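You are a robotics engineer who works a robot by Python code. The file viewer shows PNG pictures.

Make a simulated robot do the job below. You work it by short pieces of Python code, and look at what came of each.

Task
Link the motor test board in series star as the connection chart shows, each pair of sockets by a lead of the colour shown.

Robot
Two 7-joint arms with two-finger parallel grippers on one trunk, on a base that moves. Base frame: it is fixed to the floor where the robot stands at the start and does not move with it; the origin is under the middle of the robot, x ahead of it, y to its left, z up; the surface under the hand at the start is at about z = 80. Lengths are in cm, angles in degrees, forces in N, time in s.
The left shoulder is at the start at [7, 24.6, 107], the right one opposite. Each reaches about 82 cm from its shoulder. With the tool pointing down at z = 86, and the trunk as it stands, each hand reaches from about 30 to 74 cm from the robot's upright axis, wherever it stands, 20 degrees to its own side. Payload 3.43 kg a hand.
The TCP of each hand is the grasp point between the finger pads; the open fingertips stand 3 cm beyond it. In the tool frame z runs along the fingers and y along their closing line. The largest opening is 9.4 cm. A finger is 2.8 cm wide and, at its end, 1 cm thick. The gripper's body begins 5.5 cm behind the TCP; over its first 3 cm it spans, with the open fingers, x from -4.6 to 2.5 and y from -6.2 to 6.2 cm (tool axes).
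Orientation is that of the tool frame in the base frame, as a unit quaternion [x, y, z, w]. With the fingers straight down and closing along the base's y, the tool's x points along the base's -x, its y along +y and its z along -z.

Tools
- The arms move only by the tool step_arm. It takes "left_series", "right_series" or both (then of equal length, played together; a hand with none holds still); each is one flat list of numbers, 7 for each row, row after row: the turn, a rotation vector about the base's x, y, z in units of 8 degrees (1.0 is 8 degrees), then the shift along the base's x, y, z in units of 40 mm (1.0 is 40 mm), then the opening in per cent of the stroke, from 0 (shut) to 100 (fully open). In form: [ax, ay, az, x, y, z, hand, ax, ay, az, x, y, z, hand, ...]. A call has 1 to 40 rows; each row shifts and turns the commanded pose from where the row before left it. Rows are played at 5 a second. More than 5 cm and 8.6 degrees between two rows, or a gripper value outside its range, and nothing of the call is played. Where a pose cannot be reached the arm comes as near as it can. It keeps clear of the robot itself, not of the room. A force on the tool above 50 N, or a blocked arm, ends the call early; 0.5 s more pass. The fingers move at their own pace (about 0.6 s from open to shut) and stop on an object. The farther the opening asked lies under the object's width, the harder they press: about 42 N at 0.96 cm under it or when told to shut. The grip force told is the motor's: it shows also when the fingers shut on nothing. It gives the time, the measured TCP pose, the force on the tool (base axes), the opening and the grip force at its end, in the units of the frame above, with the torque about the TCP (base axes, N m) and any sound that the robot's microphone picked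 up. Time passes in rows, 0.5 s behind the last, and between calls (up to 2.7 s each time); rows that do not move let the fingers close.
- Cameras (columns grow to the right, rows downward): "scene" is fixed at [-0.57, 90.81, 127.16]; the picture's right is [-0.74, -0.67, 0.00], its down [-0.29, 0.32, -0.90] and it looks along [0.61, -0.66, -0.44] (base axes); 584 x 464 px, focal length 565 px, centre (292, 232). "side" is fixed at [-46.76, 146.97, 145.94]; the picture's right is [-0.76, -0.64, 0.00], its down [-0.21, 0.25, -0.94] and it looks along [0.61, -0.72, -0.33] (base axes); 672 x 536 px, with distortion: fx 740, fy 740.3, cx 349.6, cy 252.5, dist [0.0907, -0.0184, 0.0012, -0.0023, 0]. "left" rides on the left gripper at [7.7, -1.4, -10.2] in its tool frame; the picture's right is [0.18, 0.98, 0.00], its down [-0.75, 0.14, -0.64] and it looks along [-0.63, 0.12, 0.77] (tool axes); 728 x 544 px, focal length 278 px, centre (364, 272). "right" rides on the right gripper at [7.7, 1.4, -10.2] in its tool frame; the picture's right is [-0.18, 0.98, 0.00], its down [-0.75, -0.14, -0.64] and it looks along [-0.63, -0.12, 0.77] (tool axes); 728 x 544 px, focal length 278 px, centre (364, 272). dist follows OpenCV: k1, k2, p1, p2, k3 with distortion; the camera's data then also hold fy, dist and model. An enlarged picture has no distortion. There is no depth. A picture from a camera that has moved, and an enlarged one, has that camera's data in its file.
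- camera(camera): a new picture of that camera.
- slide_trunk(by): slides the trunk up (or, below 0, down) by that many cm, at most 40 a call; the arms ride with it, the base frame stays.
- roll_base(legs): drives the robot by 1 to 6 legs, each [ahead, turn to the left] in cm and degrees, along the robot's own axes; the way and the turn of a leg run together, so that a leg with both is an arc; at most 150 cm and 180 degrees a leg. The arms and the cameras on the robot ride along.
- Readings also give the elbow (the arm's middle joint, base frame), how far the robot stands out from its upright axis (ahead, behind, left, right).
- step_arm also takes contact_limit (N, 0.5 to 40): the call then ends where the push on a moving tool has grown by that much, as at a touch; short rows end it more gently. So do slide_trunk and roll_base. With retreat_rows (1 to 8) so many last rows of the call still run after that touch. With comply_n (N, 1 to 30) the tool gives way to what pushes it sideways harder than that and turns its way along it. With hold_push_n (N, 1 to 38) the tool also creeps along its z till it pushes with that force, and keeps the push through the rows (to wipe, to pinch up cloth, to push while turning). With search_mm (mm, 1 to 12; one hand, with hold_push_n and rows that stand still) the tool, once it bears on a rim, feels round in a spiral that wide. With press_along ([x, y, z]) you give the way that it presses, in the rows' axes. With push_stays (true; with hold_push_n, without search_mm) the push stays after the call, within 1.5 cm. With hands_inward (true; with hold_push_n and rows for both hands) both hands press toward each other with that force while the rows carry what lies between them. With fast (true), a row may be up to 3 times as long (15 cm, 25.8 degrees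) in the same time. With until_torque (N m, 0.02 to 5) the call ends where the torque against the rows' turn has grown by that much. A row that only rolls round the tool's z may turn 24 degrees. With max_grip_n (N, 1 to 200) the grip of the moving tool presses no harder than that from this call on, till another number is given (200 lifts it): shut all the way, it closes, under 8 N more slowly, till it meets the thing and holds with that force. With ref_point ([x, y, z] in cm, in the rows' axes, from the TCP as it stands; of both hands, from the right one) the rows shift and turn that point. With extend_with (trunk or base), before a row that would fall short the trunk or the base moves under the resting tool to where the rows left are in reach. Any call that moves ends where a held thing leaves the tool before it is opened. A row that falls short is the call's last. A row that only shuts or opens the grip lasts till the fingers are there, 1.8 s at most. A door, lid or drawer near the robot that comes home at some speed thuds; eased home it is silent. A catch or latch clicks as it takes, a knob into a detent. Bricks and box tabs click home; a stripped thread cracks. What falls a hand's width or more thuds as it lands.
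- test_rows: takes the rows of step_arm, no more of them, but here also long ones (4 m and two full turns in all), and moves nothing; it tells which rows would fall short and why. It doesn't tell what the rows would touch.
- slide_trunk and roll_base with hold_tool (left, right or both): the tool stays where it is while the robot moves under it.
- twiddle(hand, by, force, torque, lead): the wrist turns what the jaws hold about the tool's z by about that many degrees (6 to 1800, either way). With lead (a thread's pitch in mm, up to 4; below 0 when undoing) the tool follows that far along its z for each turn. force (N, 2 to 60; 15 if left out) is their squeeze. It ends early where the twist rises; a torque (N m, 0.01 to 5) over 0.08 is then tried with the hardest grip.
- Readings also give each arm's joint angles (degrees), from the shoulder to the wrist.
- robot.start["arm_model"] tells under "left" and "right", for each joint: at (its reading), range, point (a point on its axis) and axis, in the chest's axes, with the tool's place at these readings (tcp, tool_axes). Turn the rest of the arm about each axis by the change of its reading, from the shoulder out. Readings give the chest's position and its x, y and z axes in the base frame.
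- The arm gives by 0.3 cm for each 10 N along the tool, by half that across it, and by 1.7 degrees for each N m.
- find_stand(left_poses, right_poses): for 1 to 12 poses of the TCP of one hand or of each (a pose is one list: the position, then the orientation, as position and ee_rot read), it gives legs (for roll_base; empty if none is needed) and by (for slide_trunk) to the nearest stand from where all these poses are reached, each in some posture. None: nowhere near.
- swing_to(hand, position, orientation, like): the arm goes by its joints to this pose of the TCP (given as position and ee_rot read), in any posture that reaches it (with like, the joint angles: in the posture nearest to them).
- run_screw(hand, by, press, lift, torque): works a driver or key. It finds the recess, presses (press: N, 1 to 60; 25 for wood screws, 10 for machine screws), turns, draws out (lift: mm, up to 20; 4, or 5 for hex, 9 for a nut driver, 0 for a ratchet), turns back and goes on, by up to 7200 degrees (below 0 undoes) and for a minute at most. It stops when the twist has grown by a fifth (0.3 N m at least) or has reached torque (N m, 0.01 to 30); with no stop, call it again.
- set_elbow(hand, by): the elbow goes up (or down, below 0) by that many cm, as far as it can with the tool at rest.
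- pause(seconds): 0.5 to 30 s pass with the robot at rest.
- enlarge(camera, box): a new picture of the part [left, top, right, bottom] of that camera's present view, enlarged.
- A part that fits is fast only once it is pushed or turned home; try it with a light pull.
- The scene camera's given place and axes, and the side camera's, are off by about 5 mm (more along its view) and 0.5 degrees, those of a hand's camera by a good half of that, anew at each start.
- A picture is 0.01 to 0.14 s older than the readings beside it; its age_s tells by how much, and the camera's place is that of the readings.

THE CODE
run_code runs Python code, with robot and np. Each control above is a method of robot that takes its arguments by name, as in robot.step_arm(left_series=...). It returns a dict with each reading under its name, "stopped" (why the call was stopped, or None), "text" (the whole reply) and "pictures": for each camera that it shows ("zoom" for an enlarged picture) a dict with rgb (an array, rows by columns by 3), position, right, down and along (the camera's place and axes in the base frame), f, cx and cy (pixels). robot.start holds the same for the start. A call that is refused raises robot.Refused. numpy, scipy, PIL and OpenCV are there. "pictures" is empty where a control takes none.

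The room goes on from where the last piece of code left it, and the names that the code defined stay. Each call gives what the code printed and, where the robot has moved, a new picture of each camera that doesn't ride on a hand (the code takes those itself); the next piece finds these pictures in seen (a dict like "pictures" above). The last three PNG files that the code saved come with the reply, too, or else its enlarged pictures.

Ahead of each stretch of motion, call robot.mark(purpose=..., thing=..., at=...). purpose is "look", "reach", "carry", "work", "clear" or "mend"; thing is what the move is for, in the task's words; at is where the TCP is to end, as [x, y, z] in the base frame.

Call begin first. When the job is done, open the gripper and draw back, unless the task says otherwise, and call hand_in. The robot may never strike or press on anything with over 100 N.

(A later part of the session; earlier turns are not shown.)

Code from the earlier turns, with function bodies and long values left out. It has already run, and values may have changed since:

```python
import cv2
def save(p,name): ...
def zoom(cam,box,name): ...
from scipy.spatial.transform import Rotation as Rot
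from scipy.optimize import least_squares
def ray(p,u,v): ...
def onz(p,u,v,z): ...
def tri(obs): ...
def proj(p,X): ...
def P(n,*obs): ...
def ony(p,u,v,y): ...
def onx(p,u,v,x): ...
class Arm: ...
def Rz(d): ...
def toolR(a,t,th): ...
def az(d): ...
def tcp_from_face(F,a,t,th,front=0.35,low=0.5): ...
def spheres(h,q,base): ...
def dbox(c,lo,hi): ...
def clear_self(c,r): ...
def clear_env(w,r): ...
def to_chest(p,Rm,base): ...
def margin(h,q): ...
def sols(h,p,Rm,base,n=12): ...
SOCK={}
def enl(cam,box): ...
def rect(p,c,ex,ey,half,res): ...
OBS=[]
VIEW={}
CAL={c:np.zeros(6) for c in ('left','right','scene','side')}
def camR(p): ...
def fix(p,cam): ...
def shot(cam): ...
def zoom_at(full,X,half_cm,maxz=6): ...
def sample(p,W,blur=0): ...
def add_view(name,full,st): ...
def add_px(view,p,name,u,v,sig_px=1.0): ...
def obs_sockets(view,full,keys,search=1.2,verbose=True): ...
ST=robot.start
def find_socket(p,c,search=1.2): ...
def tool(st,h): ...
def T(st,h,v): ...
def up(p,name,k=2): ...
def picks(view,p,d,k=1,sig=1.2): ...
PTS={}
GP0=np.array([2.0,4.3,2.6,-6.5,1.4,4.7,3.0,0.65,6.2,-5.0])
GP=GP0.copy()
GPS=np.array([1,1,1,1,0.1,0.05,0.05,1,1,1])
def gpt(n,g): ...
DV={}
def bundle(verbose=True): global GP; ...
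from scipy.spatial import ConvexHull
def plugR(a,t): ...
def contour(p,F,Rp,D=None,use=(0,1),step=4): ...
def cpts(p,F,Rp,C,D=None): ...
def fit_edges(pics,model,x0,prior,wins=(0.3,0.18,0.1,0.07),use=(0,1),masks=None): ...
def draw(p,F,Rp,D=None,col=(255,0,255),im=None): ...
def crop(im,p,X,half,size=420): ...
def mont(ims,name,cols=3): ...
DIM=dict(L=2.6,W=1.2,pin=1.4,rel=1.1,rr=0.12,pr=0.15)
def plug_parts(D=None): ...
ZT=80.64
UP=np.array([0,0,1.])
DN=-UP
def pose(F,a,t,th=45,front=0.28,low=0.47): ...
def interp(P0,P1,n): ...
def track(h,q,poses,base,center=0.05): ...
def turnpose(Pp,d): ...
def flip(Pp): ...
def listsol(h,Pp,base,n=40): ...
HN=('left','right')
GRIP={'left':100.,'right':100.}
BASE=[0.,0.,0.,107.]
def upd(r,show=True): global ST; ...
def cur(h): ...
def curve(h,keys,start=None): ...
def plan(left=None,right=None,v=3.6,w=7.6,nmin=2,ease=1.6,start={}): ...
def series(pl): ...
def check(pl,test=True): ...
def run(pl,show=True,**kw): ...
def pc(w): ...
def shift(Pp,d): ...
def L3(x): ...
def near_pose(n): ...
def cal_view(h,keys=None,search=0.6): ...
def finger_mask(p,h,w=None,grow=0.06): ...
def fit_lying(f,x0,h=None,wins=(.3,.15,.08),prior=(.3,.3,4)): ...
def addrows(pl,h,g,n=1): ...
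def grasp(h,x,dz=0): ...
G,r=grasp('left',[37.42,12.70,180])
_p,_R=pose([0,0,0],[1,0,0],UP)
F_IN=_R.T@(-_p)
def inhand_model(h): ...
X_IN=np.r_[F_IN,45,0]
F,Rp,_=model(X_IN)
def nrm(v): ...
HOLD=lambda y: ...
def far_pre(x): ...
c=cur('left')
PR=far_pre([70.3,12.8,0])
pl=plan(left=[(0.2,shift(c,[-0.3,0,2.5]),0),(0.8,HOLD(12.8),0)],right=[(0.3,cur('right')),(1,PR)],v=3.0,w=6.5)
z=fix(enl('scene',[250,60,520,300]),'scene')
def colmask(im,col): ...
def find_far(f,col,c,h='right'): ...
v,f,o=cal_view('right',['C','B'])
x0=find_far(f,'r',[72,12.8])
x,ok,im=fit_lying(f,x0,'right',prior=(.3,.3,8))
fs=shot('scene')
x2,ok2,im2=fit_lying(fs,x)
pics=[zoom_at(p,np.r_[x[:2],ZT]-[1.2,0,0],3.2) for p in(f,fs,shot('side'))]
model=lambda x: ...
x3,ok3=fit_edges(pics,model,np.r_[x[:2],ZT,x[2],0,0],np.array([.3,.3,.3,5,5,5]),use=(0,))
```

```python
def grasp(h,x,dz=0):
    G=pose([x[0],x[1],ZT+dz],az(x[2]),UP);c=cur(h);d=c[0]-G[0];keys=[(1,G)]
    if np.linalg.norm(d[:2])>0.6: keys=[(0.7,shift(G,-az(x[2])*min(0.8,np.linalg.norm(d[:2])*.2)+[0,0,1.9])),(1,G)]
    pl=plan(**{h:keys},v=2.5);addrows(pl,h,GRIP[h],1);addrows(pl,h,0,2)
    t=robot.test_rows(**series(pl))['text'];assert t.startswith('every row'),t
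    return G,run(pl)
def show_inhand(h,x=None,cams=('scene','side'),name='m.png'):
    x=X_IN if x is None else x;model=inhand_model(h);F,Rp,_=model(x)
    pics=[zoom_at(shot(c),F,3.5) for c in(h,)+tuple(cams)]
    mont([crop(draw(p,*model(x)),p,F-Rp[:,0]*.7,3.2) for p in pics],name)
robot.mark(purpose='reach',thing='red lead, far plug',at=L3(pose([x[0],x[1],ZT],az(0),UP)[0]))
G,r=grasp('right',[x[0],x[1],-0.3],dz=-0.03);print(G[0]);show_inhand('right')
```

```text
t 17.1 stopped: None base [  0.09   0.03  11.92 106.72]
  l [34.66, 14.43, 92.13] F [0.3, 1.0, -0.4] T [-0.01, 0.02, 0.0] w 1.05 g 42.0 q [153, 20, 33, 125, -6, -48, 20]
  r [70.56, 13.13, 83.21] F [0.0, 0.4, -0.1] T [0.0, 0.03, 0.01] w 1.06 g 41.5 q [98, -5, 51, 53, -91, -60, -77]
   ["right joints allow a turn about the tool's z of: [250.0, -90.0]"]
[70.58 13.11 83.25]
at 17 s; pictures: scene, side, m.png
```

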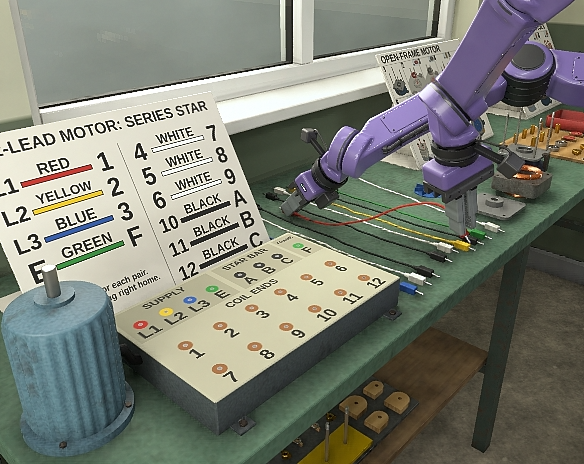

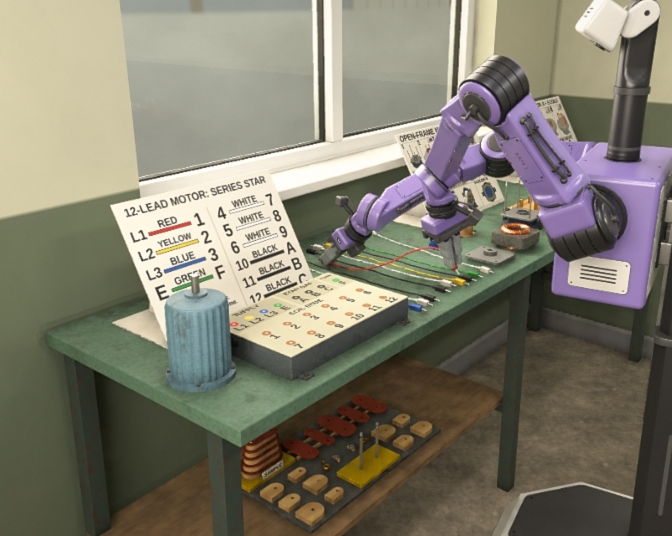

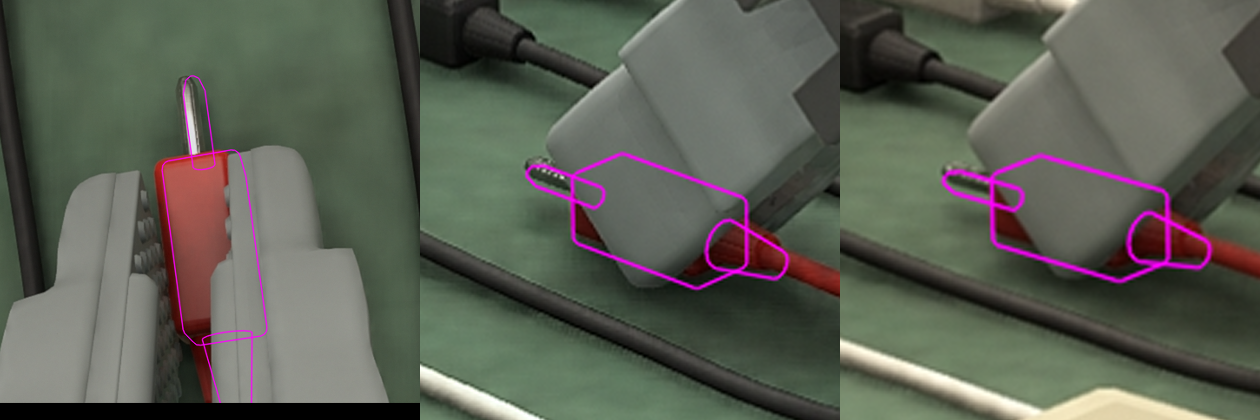

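```python
def after_leg(b,leg):
    d,a=leg;ar=np.radians(a);ch=d if abs(a)<1e-3 else 2*d/ar*np.sin(ar/2);v=az(b[2]+a/2)*ch
    return [b[0]+v[0],b[1]+v[1],b[2]+a,b[3]]
def rebase(Pp,b0,b1):
    M=Rz(b1[2]-b0[2]);return (M@(Pp[0]-[b0[0],b0[1],0])+[b1[0],b1[1],0],M@Pp[1])
def roll_mid(P0,P1,sign,f=0.5):
    rv=Rot.from_matrix(P0[1].T@P1[1]).as_rotvec();n=np.linalg.norm(rv)
    if rv[2]*sign<0: rv=rv/n*(n-2*np.pi)
    return P0[1]@Rot.from_rotvec(rv*f).as_matrix()
def check_leg(leg,poses,qs):
    out=[]
    for u in np.linspace(0,1,9):
        b=after_leg(BASE,[leg[0]*u,leg[1]*u]);out.append(min(clear_env(*spheres(h,qs[h],b)[1:]) for h in HN))
    print('env along leg',np.round(out,1))
def endq(pl,q=None,base=None): return {h:(track(h,(q or {}).get(h,np.radians(ST[h+'_joint angles'])),pl[h]['poses'],base or BASE)[0][-1] if h in pl else (q or {}).get(h,np.radians(ST[h+'_joint angles']))) for h in HN}
def sim(pl,q,base,label=''):
    n=len(next(iter(pl.values()))['rows']);sp={};qe={}
    for h in HN:
        qs,w=track(h,q[h],pl[h]['poses'],base) if h in pl else ([q[h]]*n,0);sp[h]=[spheres(h,qq,base) for qq in qs];qe[h]=qs[-1]
        if h in pl: print(label,h[0],'n',n,'ikerr %.3f self %.1f env %.1f'%(w,min(clear_self(c,r) for c,_,r in sp[h]),min(clear_env(w_,r) for _,w_,r in sp[h])),'q',np.degrees(qs[-1]).round(),'elb',sp[h][-1][1][2].round())
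    d=[(np.linalg.norm(a[1][:,None]-b[1][None],axis=2)-a[2][:,None]-b[2][None]).min() for a,b in zip(sp['left'],sp['right'])]
    print(label,'arm-arm %.1f at row %d'%(min(d),np.argmin(d)));return qe
def at_sock(k,lean,h=0): return pose(SOCK[k]+[0,0,h],DN,az(lean))
LEG=[11,38];B1=after_leg(BASE,LEG);print(B1)
CR=pose([50,53,97],DN,az(225));CL=pose([31,62,97],DN,az(168))
cr,cl=rebase(CR,B1,BASE),rebase(CL,B1,BASE);c=cur('right')
pl=plan(right=[(0.14,shift(c,[-1,0,3.5])),(0.57,(0.5*(c[0]+cr[0])+[0,-1,3],roll_mid(c,cr,1))),(1,cr)],left=[(0.14,shift(cur('left'),[0.5,0.5,1.5])),(1,cl)],w=8.2);check(pl)
q=endq(pl);check_leg(LEG,None,q)
WL=pose([35,63,91],DN,az(170));HR_=at_sock('L1',220,3)
p2=plan(left=[(1,WL)],right=[(1,HR_)],start=dict(left=CL,right=CR));q=sim(p2,q,B1,'hover')
p3=plan(right=[(1,at_sock('L1',220))],start=dict(right=HR_));q=sim(p3,q,B1,'ins')
e=at_sock('L1',220);BK=shift(e,-12*e[1][:,2]+[4,-10,3])
p4=plan(right=[(0.4,shift(e,-8*e[1][:,2])),(1,BK)],left=[(0.4,WL),(1,at_sock('1',178))],start=dict(right=e,left=WL));q=sim(p4,q,B1,'left')
```

```text
[np.float64(9.354941147056534), np.float64(5.578878984949419), 49.91787311245705, 106.72]
left n 24 ikerr 0.000 self 10.1 env 12.7 tip z 87.5 q [122.  65.  63. 102. -35. -60. -22.]
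right n 24 ikerr 0.000 self 5.8 env 6.4 tip z 81.2 q [126.  11.  61.  93. -81. -75. 111.]
arm-arm 8.9 at row 9
every row is in reach
env along leg [14.5 14.1 11.7 11.3  9.   8.8  9.   9.9 10.3]
hover l n 5 ikerr 0.000 self 16.4 env 8.6 q [113.  58.  62.  97. -40. -49. -25.] elb [-12.  54. 112.]
hover r n 5 ikerr 0.000 self 6.4 env 3.2 q [108.   0.  58.  66. -88. -70. 106.] elb [ 49.  18. 114.]
hover arm-arm 10.3 at row 4
ins r n 3 ikerr 0.000 self 6.3 env 2.6 q [105.  -1.  57.  66. -92. -68. 108.] elb [ 49.  19. 113.]
ins arm-arm 9.6 at row 2
left l n 9 ikerr 0.000 self 12.7 env 2.0 q [110.  34.  55.  89. -55. -27.  -6.] elb [  0.  55. 114.]
left r n 9 ikerr 0.000 self 6.4 env 3.2 q [129.  26.  62. 111. -83. -84. 122.] elb [ 55.   5. 123.]
left arm-arm 8.7 at row 1
at 17 s; pictures: scene, side
```

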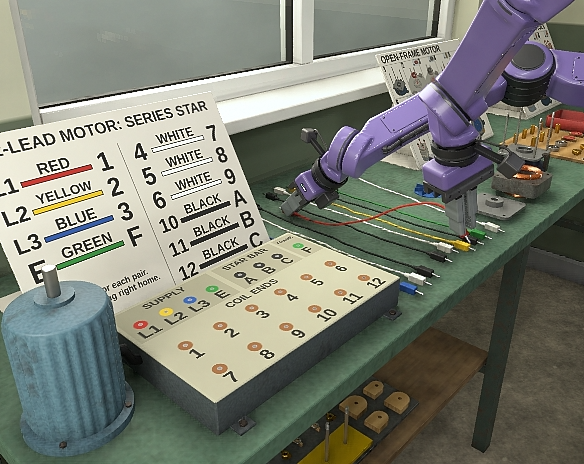

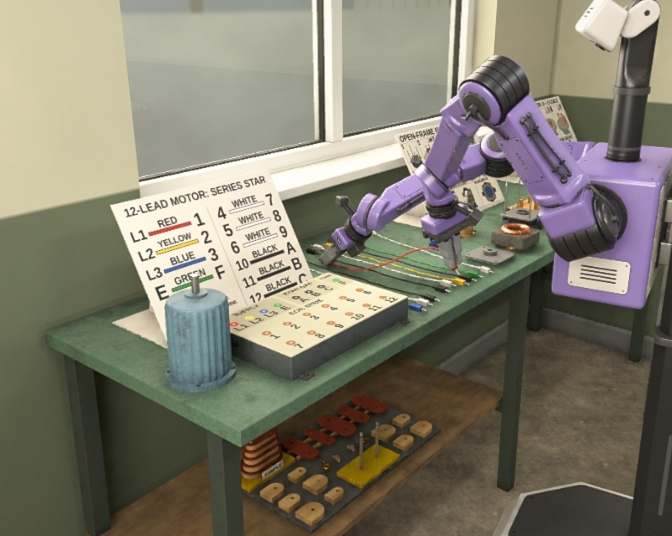

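```python
A_IN=np.array([.7071,0,.7071])
def relief(Pp): return Pp[0]+Pp[1]@(F_IN-3.76*A_IN)
def span(pl,fixed=None):
    n=len(next(iter(pl.values()))['rows']);E=[np.array([relief(p) for p in (pl[h]['poses'] if h in pl else [cur(h)]*n)]) for h in HN]
    if fixed is not None: E[1]=np.array(fixed)
    d=np.linalg.norm(E[0]-E[1],axis=1);print('span',d[::3].round(),'max %.1f'%d.max());return d.max()
assert span(pl)<35.6
robot.mark(purpose='carry',thing='red lead',at=L3(at_sock('L1',220)[0]))
r=run(pl)
z=fix(enl('scene',[150,20,500,330]),'scene');up(z,'g1.png');save(shot('left'),'f.png');save(shot('right'),'f2.png')
```

```text
span [35. 30. 28. 26. 24. 22. 20. 20.] max 34.6
t 22.5 stopped: None base [  0.07   0.03  11.92 106.96]
  l [50.26, 33.22, 100.27] F [-0.3, -0.1, 0.1] T [0.01, 0.0, 0.01] w 1.05 g 42.1 q [142, 57, 36, 102, -19, -51, -36]
  r [58.73, 12.03, 100.34] F [0.7, -0.6, 0.0] T [0.02, -0.04, 0.0] w 1.06 g 42.2 q [132, 7, 54, 92, -76, -68, 110]
   ["left joints allow a turn about the tool's z of: [150.0, -260.0]", "right joints allow a turn about the tool's z of: [70.0, -280.0]"]
at 23 s; pictures: scene, side, g1.png, f.png, f2.png
```

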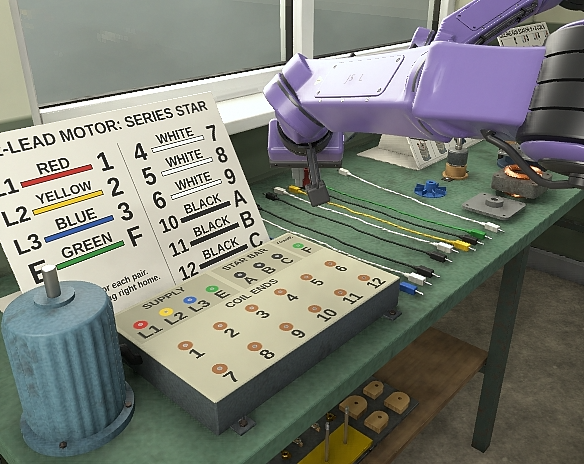

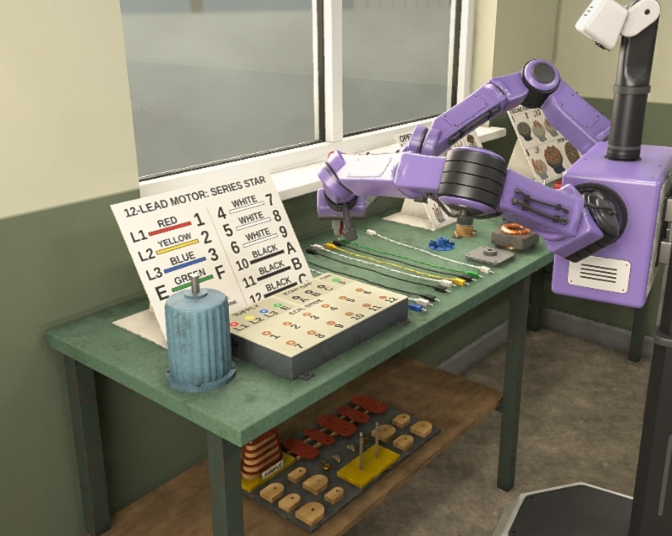

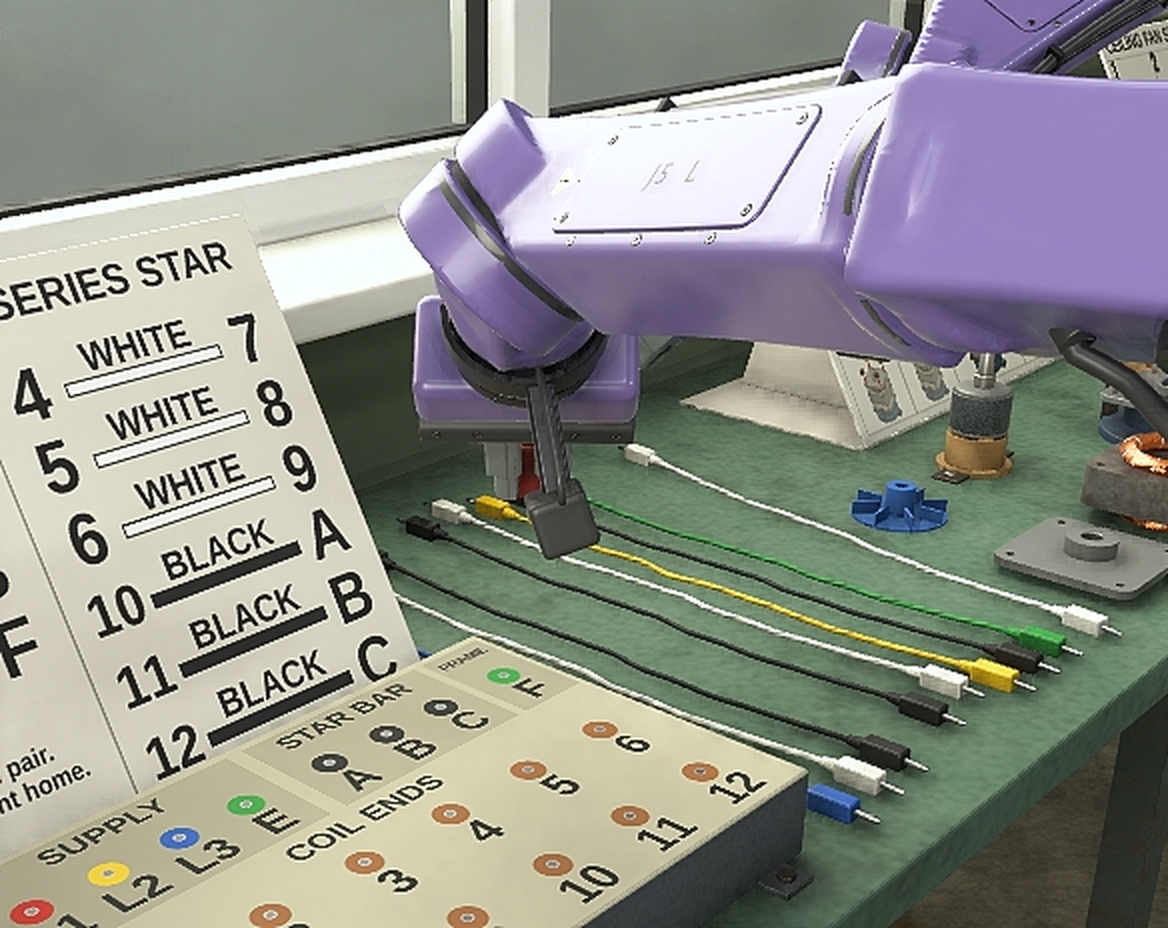

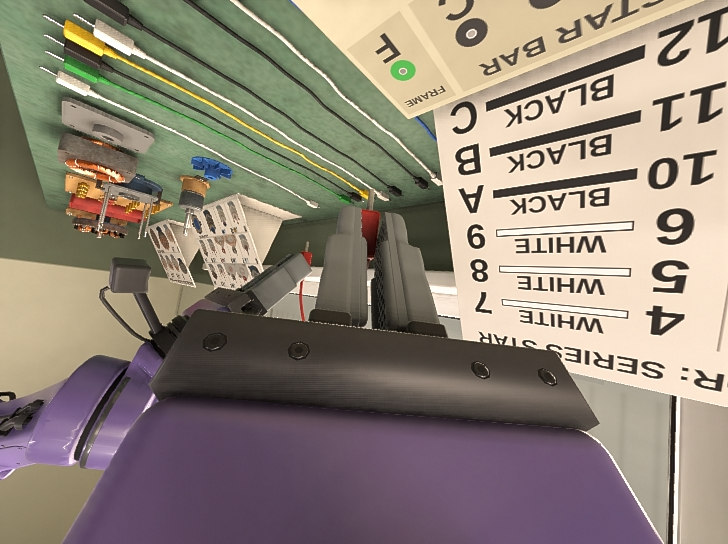

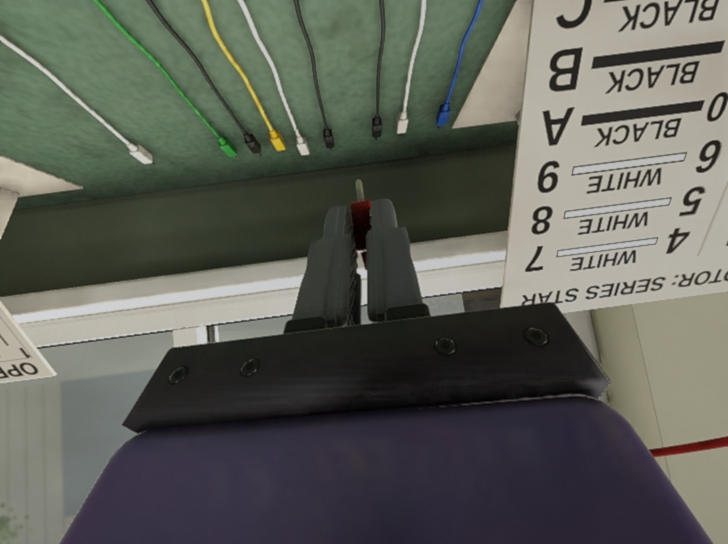

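```python
r=upd(robot.roll_base(legs=[LEG]))
z=fix(enl('scene',[0,20,400,400]),'scene');up(z,'g1.png');save(shot('left'),'f.png');save(shot('right'),'f2.png')
```

```text
t 25.4 stopped: None base [  9.33   5.46  49.81 107.06]
  l [28.63, 62.67, 100.36] F [0.0, -1.1, -0.6] T [0.05, 0.02, -0.01] w 1.05 g 42.3 q [142, 57, 36, 102, -19, -51, -36]
  r [48.21, 51.12, 100.45] F [0.7, -0.7, -0.1] T [0.0, -0.01, -0.01] w 1.06 g 42.3 q [132, 7, 54, 92, -77, -67, 110]
at 25 s; pictures: scene, side, g1.png, f.png, f2.png
```

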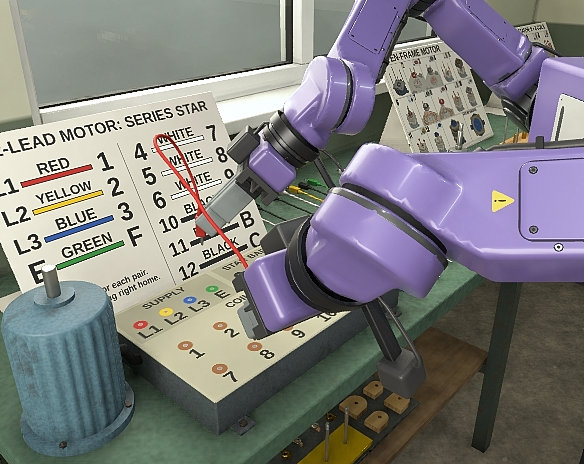

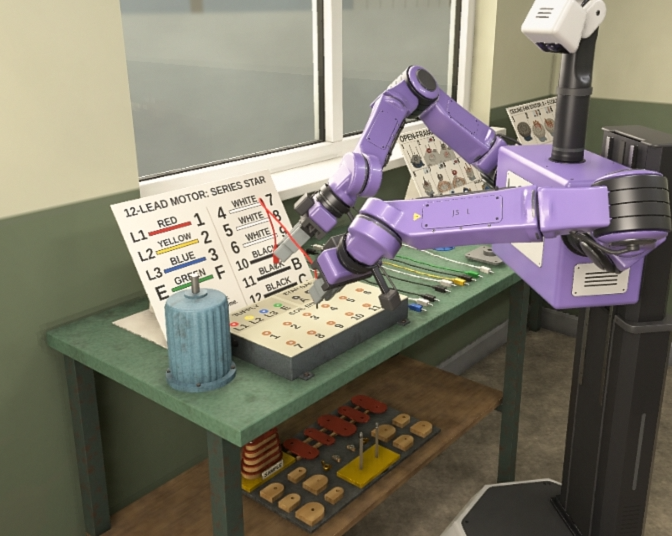

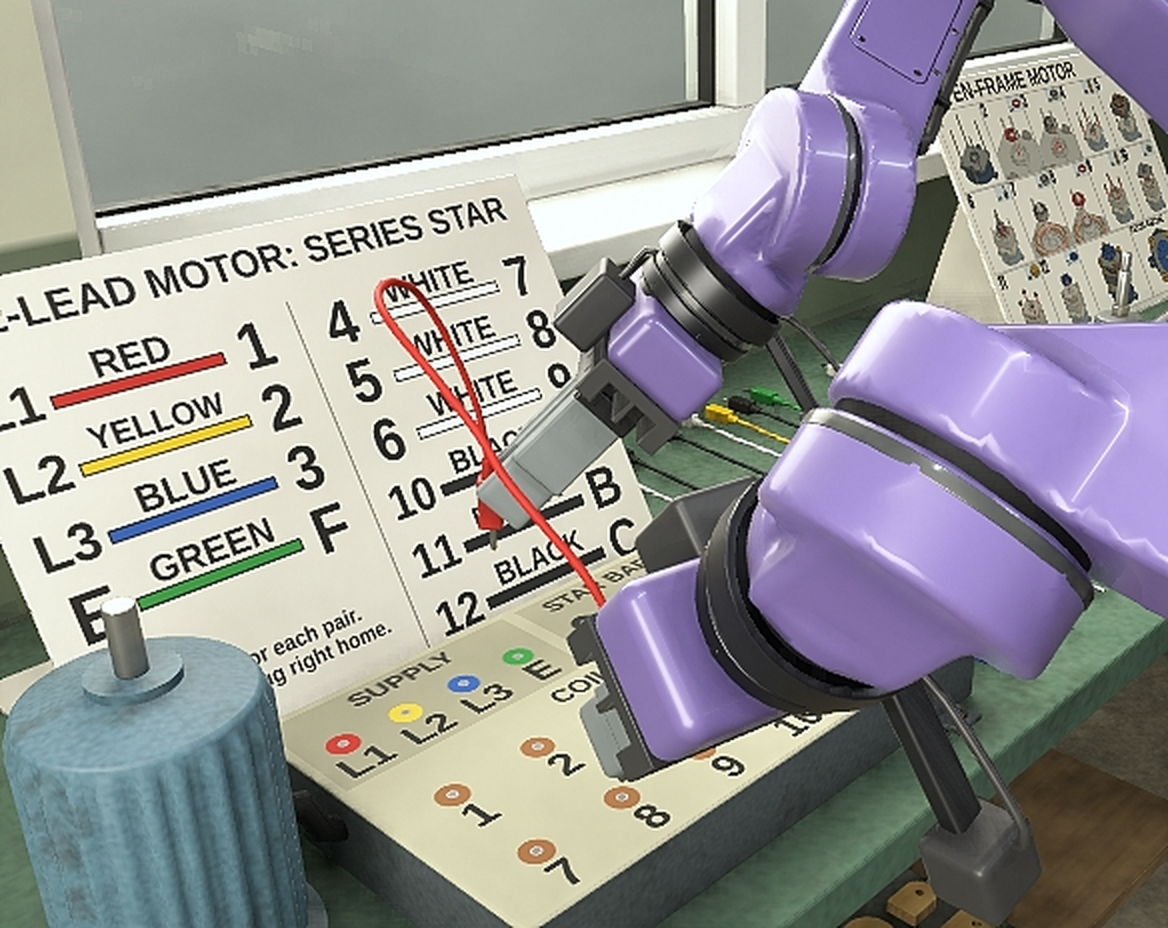

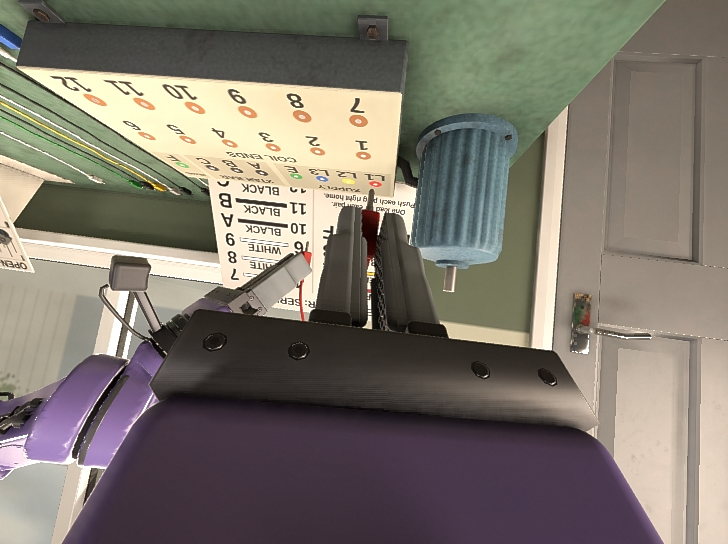

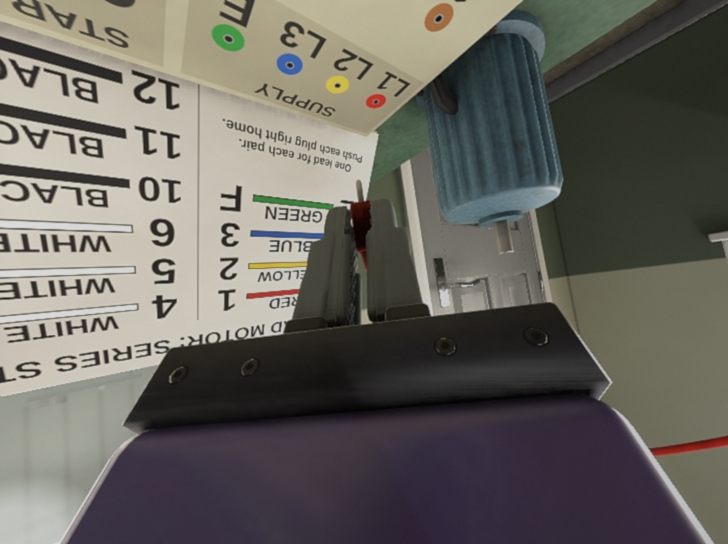

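```python
for h in HN: cal_view(h,search=0.8)
bundle()
def moved(p,d,c):
    M=Rot.from_rotvec(np.radians(d[3:])).as_matrix();q=dict(p);q['position']=c+M@(p['position']-c)+d[:3]
    for k in('right','down','along'): q[k]=M@p[k]
    return q
USED=set();CORR={}
def locate(h,keys=None,maxn=10,verbose=True):
    f=shot(h);tp,tR=cur(h);ks=[k for k in (keys or SOCK) if k not in USED]
    ks.sort(key=lambda k:np.linalg.norm(SOCK[k]-tp));o={}
    for k in ks:
        o.update(obs_sockets(None,f,[k],0.55,False))
        if len(o)>=maxn: break
    if not o: CORR[h]=(np.zeros(6),tp);print(h,'no sockets seen');return f
    X=np.array([SOCK[k] for k in o]);uv=proj(f,np.array([o[k] for k in o]))
    def res(d):
        r=(proj(moved(f,d,tp),X)-uv).ravel()/0.2;return np.r_[np.sign(r)*2*np.sqrt(np.log1p((r/2)**2)),d/[.08,.08,.08,.1,.1,.1]]
    s=least_squares(res,np.zeros(6));CORR[h]=(s.x,tp)
    if verbose: print(h,list(o),'corr',s.x,'res %.1f'%np.abs(s.fun[:-6]).max())
    return f
def true_pose(h):
    d,c=CORR[h];tp,tR=cur(h);return tp+d[:3],Rot.from_rotvec(np.radians(d[3:])).as_matrix()@tR
def plug_model(tp,tR):
    def model(x):
        a=np.array([np.sin(np.radians(x[3])),np.sin(np.radians(x[4])),np.cos(np.radians(x[3]))]);t=np.array([a[2],0,-a[0]])
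        return tp+tR@x[:3],tR@plugR(a,t),DIM
    return model
def fmask(p,tp,tR,w):
    m=np.zeros(p['rgb'].shape[:2],np.uint8)
    for s in(-1,1):
      near=s*((p['position']-tp)@tR[:,1])>w/2
      if not near: continue
      for b in(((-1.42,1.42),(s*(w/2-.1),s*(w/2+1.05)),(-5,3.03)),((-1.42,1.42),(s*(w/2-.3),s*(w/2+1.5)),(-5.5,.3))):
        Wd=tp+np.array([[x,y,z] for x in b[0] for y in b[1] for z in b[2]])@tR.T;u=np.clip(proj(p,Wd),-2e4,2e4);cv2.fillConvexPoly(m,np.round(u[ConvexHull(u).vertices]).astype(np.int32),1)
    return m
XH={h:X_IN.copy() for h in HN}
def view_of(c,F,half=3):
    f=shot(c)
    if c in HN:
        d,cc=CORR[c];z=zoom_at(moved(f,d,cc),F,half);return moved(z,d,cc)
    return zoom_at(f,F,half)
def fit_inhand(h,cams,name='m.png',x0=None):
    tp,tR=true_pose(h);model=plug_model(tp,tR);x0=XH[h] if x0 is None else x0;F,Rp,_=model(x0)
    pics=[view_of(c,F) for c in cams];ms=[fmask(p,tp,tR,ST[h+'_width']) for p in pics]
    x,ok=fit_edges(pics,model,x0,np.array([.05,.05,.05,1,1]),wins=(.22,.12,.07),use=(0,),masks=ms)
    F,Rp,_=model(x);print(h,'in hand',x,'ok %.2f'%ok,'tip in tool',tR.T@(F+Rp[:,0]*1.42-tp))
    ims=[crop(draw(p,*model(x)),p,F-Rp[:,0]*.3,2.4,350) for p in pics]
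    if name: mont(ims,name,4)
    return x,ims
for h in HN: locate(h)
xr,i1=fit_inhand('right',['right','left','scene','side'],None);xl,i2=fit_inhand('left',['left','side'],None)
mont(i1+i2,'m.png',4)
```

```text
left5 20 sockets, mean offset [0.03 0.02 0.  ] sd [0.03 0.01 0.  ]
right6 5 sockets, mean offset [0.2 0.1 0. ] sd [0.01 0.02 0.  ]
rms 0.21384830750264291 [(('scene0', 'Gr:p+-'), [-1.5, -0.1]), (('left0', 'Gl:p++'), [-0.5, -0.8]), (('scene3', 'Gl:s2-'), [0.1, 0.8]), (('right0', 'Gr:p+-'), [0.4, -0.7]), (('scene0', 'Gl:p+-'), [0.3, 0.7])]
left [-0.35 -0.24 -0.07  0.05  0.21 -0.06] [0.02 0.03 0.04 0.06 0.05 0.04]
right [-0.1   0.09  0.38 -0.03  0.22 -0.09] [0.02 0.03 0.04 0.09 0.07 0.07]
scene [-0.25 -0.05 -0.35  0.19 -0.36 -0.02] [0.05 0.05 0.08 0.03 0.03 0.04]
side [-0.    0.17  0.26 -0.03  0.27  0.15] [0.1  0.11 0.16 0.04 0.04 0.05]
grip [ 2.42  3.93  2.16 -6.45  1.36  4.79  2.96  0.76  6.33 -4.91]
S4 [47.25 42.02 85.03] [0.03 0.03 0.04] S7 [40.83 58.82 85.03] F [55.07 29.64 85.03] L1 [55.01 60.03 85.03] 12 [40.87 30.81 85.03]
left ['7', '8', '1', '9', '2', '3', '10', 'L1', 'L2', '4'] corr [-0.   -0.01 -0.02 -0.04  0.01  0.02] res 0.2
right ['L3', 'E', '1', 'L2', 'L1'] corr [-0.09 -0.02 -0.03  0.04  0.03 -0.02] res 0.5
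right in hand [ 0.59 -0.15  4.31 44.72 -0.83] ok 0.80 tip in tool [ 1.59 -0.17  5.32]
left in hand [ 0.47 -0.13  4.26 45.18  0.7 ] ok 0.94 tip in tool [ 1.48 -0.11  5.26]
at 25 s; pictures: m.png
```

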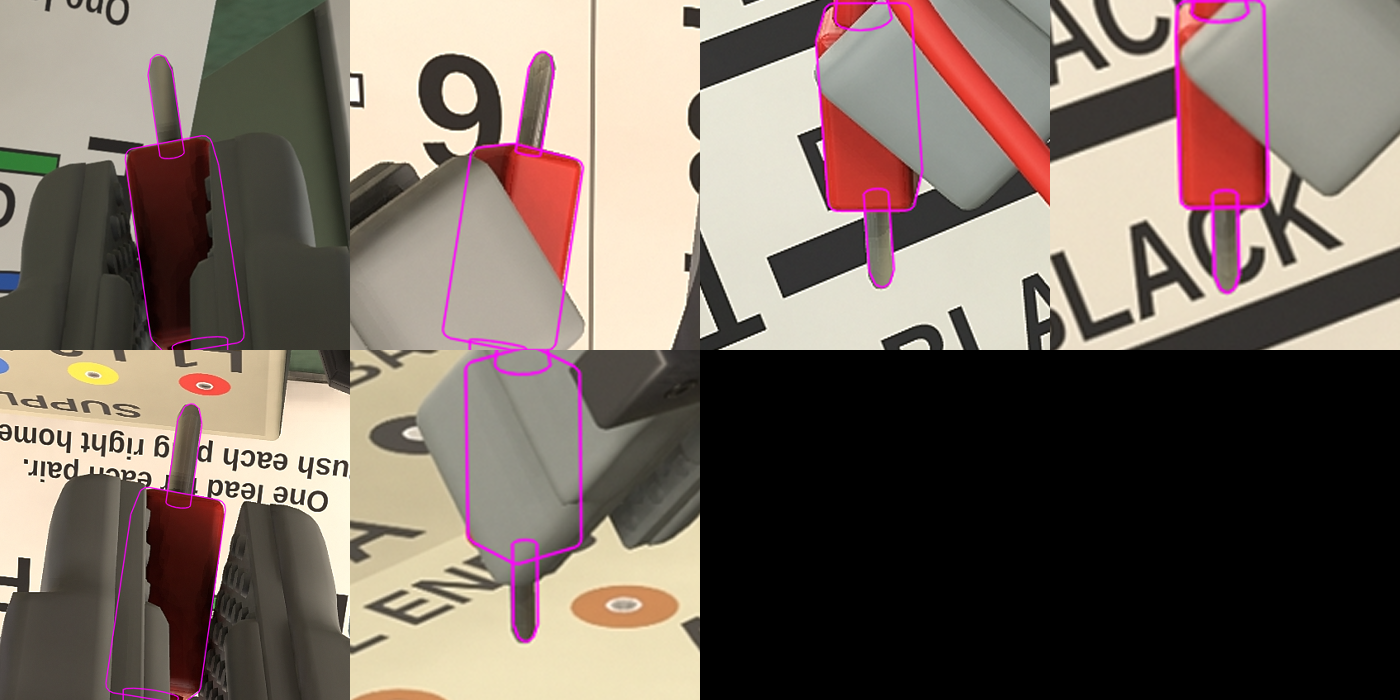

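```python
XH['right']=xr;XH['left']=xl
def ins_pose(h,k,lean,hh=0):
    F,Rp,_=plug_model(np.zeros(3),np.eye(3))(XH[h]);Rw=plugR(DN,az(lean))@Rp.T
    return SOCK[k]+[0,0,hh]-Rw@F,Rw
def rel_target(h,Pp):
    # target in true coordinates -> in the coordinates of the present readings
    d,c=CORR[h];return Pp[0]-d[:3],Rot.from_rotvec(np.radians(d[3:])).as_matrix().T@Pp[1]
def plug_now(h,k):
    tp,tR=true_pose(h);F,Rp,_=plug_model(tp,tR)(XH[h]);tip=F+1.42*Rp[:,0]
    print(h,k,'face',F-SOCK[k],'tip',tip-SOCK[k],'tilt',np.degrees(Rp[:2,0]));return F-SOCK[k],tip-SOCK[k]
HR_=rel_target('right',ins_pose('right','L1',220,2.4))
robot.mark(purpose='carry',thing='red lead to socket L1',at=L3(ins_pose('right','L1',220)[0]))
pl=plan(left=[(1,WL)],right=[(0.7,shift(HR_,[-.5,-.5,2.5])),(1,HR_)],v=2.8);check(pl);span(pl);r=run(pl)
for h in HN: locate(h)
xr,i1=fit_inhand('right',['right','left','scene','side']);plug_now('right','L1')
save(view_of('right',SOCK['L1']+[0,0,1.5],4),'f.png')
```

```text
left n 7 ikerr 0.000 self 15.6 env 8.6 tip z 89.4 q [127.  52.  43.  97. -25. -41. -38.]
right n 7 ikerr 0.000 self 5.8 env 3.0 tip z 85.9 q [110.  -2.  53.  65. -85. -65. 106.]
arm-arm 10.3 at row 6
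every row is in reach
span [21. 21. 21.] max 21.2
t 27.2 stopped: None base [  9.45   5.57  49.82 107.  ]
  l [32.33, 63.45, 94.34] F [0.2, 0.1, -0.3] T [0.04, 0.0, -0.04] w 1.05 g 41.7 q [130, 50, 39, 97, -20, -40, -42]
  r [53.21, 58.52, 91.02] F [0.3, 0.0, 0.1] T [0.02, 0.03, -0.02] w 1.06 g 41.3 q [113, -5, 48, 65, -81, -61, 105]
   ["left joints allow a turn about the tool's z of: [150.0, -270.0]", "right joints allow a turn about the tool's z of: [70.0, -270.0]"]
left ['7', '8', '1', '9', '2', '3', '10', 'L2', 'L3', '4'] corr [-0.11  0.02  0.07  0.04 -0.01 -0.04] res 0.3
right ['L1', 'L2', '1', 'L3', 'E'] corr [-0.13 -0.03 -0.12  0.07 -0.1   0.03] res 0.9
right in hand [ 0.62 -0.02  4.26 44.28 -1.05] ok 0.89 tip in tool [ 1.61 -0.05  5.28]
right L1 face [0.14 0.08 2.41] tip [0.14 0.08 0.99] tilt [0.15 0.19]
at 27 s; pictures: scene, side, m.png, f.png
```

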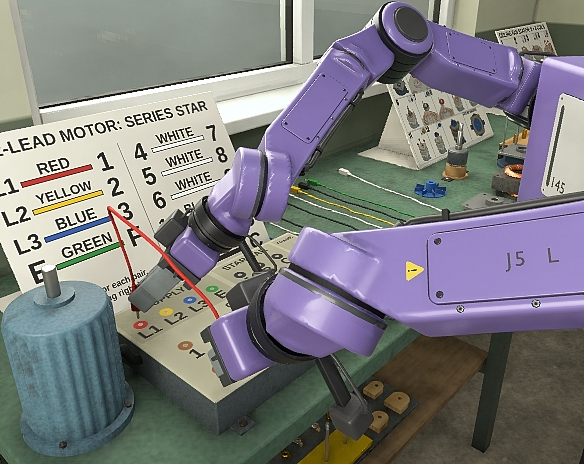

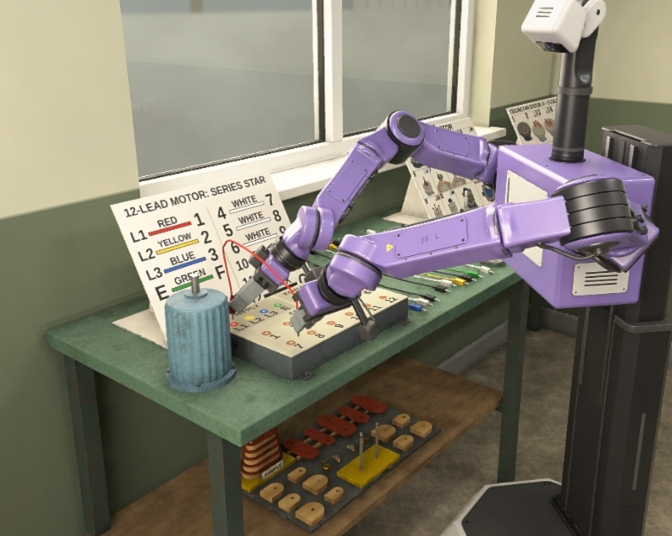

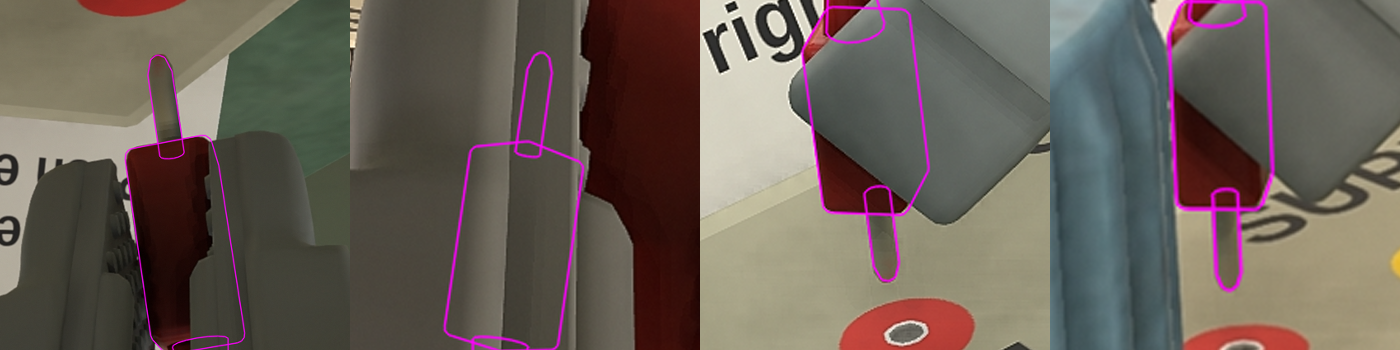

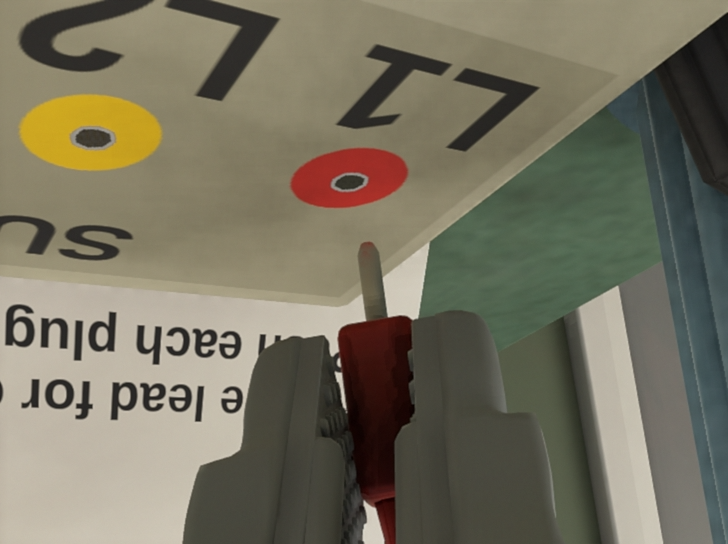

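```python
np.set_printoptions(precision=3)
for v,V in VIEW.items():
    if V['cam'] in HN:
        tp,tR=V['tool'][V['cam']];print(v,tR.T@(V['pos']-tp),(tR.T@V['R'])[:,2],(tR.T@V['R'])[:,0],'DV',DV.get(v))
for h in HN:
    p=robot.camera(camera=h)['pictures'][h];tp,tR=cur(h);print(h,tR.T@(p['position']-tp),tR.T@p['along'])
print(enl('right',[200,100,500,324])['position'],p['position'])
```

```text
left0 [  7.7   -1.34 -10.15] [-0.631  0.118  0.766] [ 0.184  0.983 -0.   ] DV [-0.014 -0.048  0.013 -0.024  0.02  -0.   ]
right0 [  7.813   1.544 -10.09 ] [-0.632 -0.119  0.766] [-0.184  0.983  0.   ] DV [ 0.029  0.003  0.007  0.002 -0.021 -0.001]
left1 [  7.784  -1.429 -10.185] [-0.629  0.118  0.768] [0.184 0.983 0.   ] DV [ 0.029  0.086  0.001  0.051 -0.01  -0.02 ]
right2 [  7.658   1.496 -10.269] [-0.631 -0.122  0.766] [-0.185  0.983  0.004] DV [-0.02  -0.01  -0.023 -0.016  0.008  0.014]
left3 [  7.792  -1.417 -10.101] [-0.632  0.117  0.766] [0.184 0.983 0.001] DV [ 0.073  0.007 -0.     0.002 -0.017 -0.019]
right4 [  7.666   1.187 -10.15 ] [-0.63  -0.116  0.768] [-0.184  0.983 -0.002] DV [-0.027 -0.046 -0.06  -0.034  0.002  0.015]
left5 [  7.707  -1.48  -10.164] [-0.631  0.118  0.766] [ 0.182  0.983 -0.002] DV [-0.005 -0.016 -0.022 -0.041  0.004  0.028]
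right6 [  7.677   1.374 -10.04 ] [-0.63  -0.118  0.768] [-0.184  0.983  0.001] DV [-0.09  -0.009 -0.031  0.011  0.029 -0.003]
left [ 7.701 -1.505 -9.983] [-0.631  0.119  0.767]
right [  7.7     1.526 -10.103] [-0.628 -0.12   0.769]
[42.6  51.59 92.78] [42.6  51.59 92.78]
at 27 s; pictures: 387_zoom.png
```

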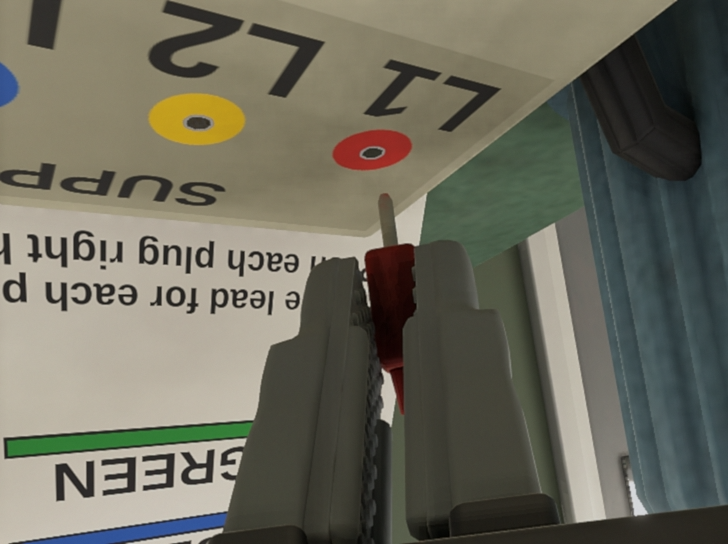

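```python
np.set_printoptions(precision=2)
MOUNT={}
for h,s in(('left',1),('right',-1)):
    al=nrm([-.631,.118*s,.7665]);ri=nrm([.184*s,.983,0]);ri=nrm(ri-al*(al@ri));MOUNT[h]=(np.array([7.72,-1.43*s,-10.16]),np.stack([ri,np.cross(al,ri),al],1))
def tool_from_cam(h,pos,Rc): tR=Rc@MOUNT[h][1].T;return pos-tR@MOUNT[h][0],tR
for v,V in VIEW.items():
    if V['cam'] in HN: V['read']=V['tool'][V['cam']];V['tool']=dict(V['tool']);V['tool'][V['cam']]=tool_from_cam(V['cam'],V['pos'],V['R'])
LINK={'scene0':{'left':'left0','right':'right0'},'side0':{'left':'left0','right':'right0'},'scene3':{'left':'left3'}}
_add_view=add_view
def add_view(name,full,st):
    _add_view(name,full,st);V=VIEW[name]
    if V['cam'] in HN: V['read']=V['tool'][V['cam']];V['tool'][V['cam']]=tool_from_cam(V['cam'],V['pos'],V['R'])
def bundle(verbose=True):
    global GP
    cams=list(CAL);names=sorted({o[1] for o in OBS if ':' not in o[1]})
    hv=[v for v in VIEW if VIEW[v]['cam'] in HN and any(o[0]==v for o in OBS)]
    ix={n:i for i,n in enumerate(names)};sk=[ix[n] for n in names if n[0]=='S']
    x0=np.r_[np.concatenate([CAL[c] for c in cams]),GP,np.concatenate([PTS[n] for n in names]),np.concatenate([DV.get(v,np.zeros(6)) for v in hv])]
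    sig=np.concatenate([[.2,.2,.25,.25,.25,.25] if c in HN else [.5,.5,.8,.5,.5,.5] for c in cams]);byv={}
    for o in OBS: byv.setdefault(o[0],[]).append(o)
    def res(x,detail=False):
        C=x[:24].reshape(4,6);g=x[24:34];Pt=x[34:34+3*len(names)].reshape(-1,3);D=x[34+3*len(names):].reshape(-1,6)
        TT={};pri=[]
        for v,dd in zip(hv,D):
            V=VIEW[v];tp,tR=V['tool'][V['cam']];M=Rot.from_rotvec(np.radians(dd[3:])).as_matrix();TT[v]=(tp+dd[:3],M@tR);E=TT[v][1]@V['read'][1].T
            pri+=[dd/[.05,.05,.05,.07,.07,.07],(TT[v][0]-V['read'][0])/.05,np.degrees([E[2,1],E[0,2],E[1,0]])/.08]
        out=[];lab=[]
        for v,ol in byv.items():
            V=VIEW[v];d=C[cams.index(V['cam'])];pos,Rc=V['pos'],V['R']
            if v in TT: m=MOUNT[V['cam']];pos=TT[v][0]+TT[v][1]@m[0];Rc=TT[v][1]@m[1]
            pos=pos+Rc@d[:3];M=Rc@Rot.from_rotvec(np.radians(d[3:])).as_matrix();X=np.zeros((len(ol),3))
            for i,o in enumerate(ol):
                if ':' in o[1]:
                    h='left' if o[1][1]=='l' else 'right';tp,tR=TT[v] if v in TT else TT[LINK[v][h]];X[i]=tp+tR@gpt(o[1][3:],g)
                else: X[i]=Pt[ix[o[1]]]
            Y=(X-pos)@M;ob=np.array([o[2:] for o in ol]);s=np.sqrt(ob[:,2:3]**2+(np.array([0.02 if ':' in o[1] else 0.007 for o in ol])[:,None]/Y[:,2:])**2)
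            out.append(((Y[:,:2]/Y[:,2:]-ob[:,:2])/s).ravel());lab+=[(v,o[1]) for o in ol]
        if detail: return np.concatenate(out).reshape(-1,2),lab
        return np.concatenate(out+pri+[x[:24]/sig,(g-GP0)/GPS,(Pt[sk,2]-Pt[sk,2].mean())/0.005])
    f=least_squares(res,x0,loss='soft_l1',f_scale=2.0,max_nfev=20,x_scale='jac');x=f.x
    for i,c in enumerate(cams): CAL[c]=x[6*i:6*i+6].copy()
    GP=x[24:34].copy()
    for n in names:
        PTS[n]=x[34+3*ix[n]:37+3*ix[n]].copy()
        if n[0]=='S': SOCK[n[1:]]=PTS[n].copy()
    for i,v in enumerate(hv): DV[v]=x[34+3*len(names)+6*i:][:6].copy()
    r,lab=res(x,True)
    if verbose:
        print('rms %.2f'%np.sqrt((r**2).mean()),[(lab[i],r[i].round(1).tolist()) for i in np.argsort(-np.abs(r).max(1))[:3]])
        print({c:CAL[c] for c in cams});print('grip',GP,'S4',SOCK['4'],'S7',SOCK['7'],'F',SOCK['F'],'L1',SOCK['L1'],'12',SOCK['12'])
cal_view('right',['L1','L2','1','L3','E']);cal_view('left',['7','8','1','9','2','3','10','4','11','12','5','6']);bundle()
TRUE={}
def locate(h,keys=None,maxn=8,verbose=True):
    f=shot(h);tp,tR=tool_from_cam(h,np.array(f['raw']['position'],float),camR(f['raw']));ks=[k for k in (keys or SOCK) if k not in USED]
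    rp,rR=cur(h);dr=np.r_[rp-tp,np.degrees(Rot.from_matrix(rR@tR.T).as_rotvec())]
    if np.abs(dr).max()>0.5: dr=dr*0
    ks.sort(key=lambda k:np.linalg.norm(SOCK[k]-tp));o={}
    for k in (ks if maxn else []):
        o.update(obs_sockets(None,f,[k],0.55,False))
        if len(o)>=maxn: break
    d=dr/2
    if o:
        X=np.array([SOCK[k] for k in o]);uv=proj(f,np.array([o[k] for k in o]))
        def res(d):
            r=(proj(moved(f,d,tp),X)-uv).ravel()/0.15;return np.r_[np.sign(r)*2*np.sqrt(np.log1p((r/2)**2)),(d-dr/2)/[.045,.045,.045,.06,.06,.06]]
        s=least_squares(res,d);d=s.x
        if verbose: print(h,list(o),'corr',d,'res %.1f'%np.abs(s.fun[:-6]).max())
    elif verbose and maxn: print(h,'no sockets seen')
    CORR[h]=(d,tp);TRUE[h]=(tp+d[:3],Rot.from_rotvec(np.radians(d[3:])).as_matrix()@tR);return moved(f,d,tp)
def true_pose(h): return TRUE[h]
for h in HN: locate(h)
XH['right'],_=fit_inhand('right',['right','scene','side']);plug_now('right','L1')
```

```text
right7 5 sockets, mean offset [0.28 0.07 0.  ] sd [0.04 0.07 0.  ]
left8 12 sockets, mean offset [-0.02  0.08  0.  ] sd [0.04 0.04 0.  ]
rms 0.20 [(('scene0', 'Gr:p+-'), [-1.6, 0.0]), (('right0', 'Gr:p+-'), [0.5, -1.0]), (('side0', 'Gl:p--'), [0.8, -0.0])]
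{'left': array([-0.26, -0.2 , -0.08,  0.06,  0.17,  0.01]), 'right': array([-0.01, -0.03,  0.34, -0.21,  0.15, -0.05]), 'scene': array([-0.34, -0.12, -0.46,  0.15, -0.34,  0.03]), 'side': array([-0.12,  0.04,  0.09, -0.08,  0.29,  0.2 ])}
grip [ 2.42  3.93  2.16 -6.48  1.36  4.79  2.94  0.76  6.34 -4.95] S4 [47.27 42.08 85.05] S7 [40.86 58.9  85.05] F [55.07 29.7  85.05] L1 [55.06 60.1  85.06] 12 [40.87 30.89 85.06]
left ['7', '8', '1', '9', '2', '3', '10', 'L2'] corr [-0.08  0.03  0.09 -0.02 -0.01 -0.06] res 0.5
right ['L1', 'L2', '1', 'L3', 'E'] corr [-0.03 -0.03 -0.01  0.08 -0.11  0.07] res 0.6
right in hand [ 0.63  0.    4.22 44.26 -0.98] ok 0.94 tip in tool [ 1.62 -0.02  5.24]
right L1 face [0.01 0.13 2.44] tip [0.02 0.13 1.02] tilt [0.44 0.2 ]
at 27 s; pictures: m.png
```

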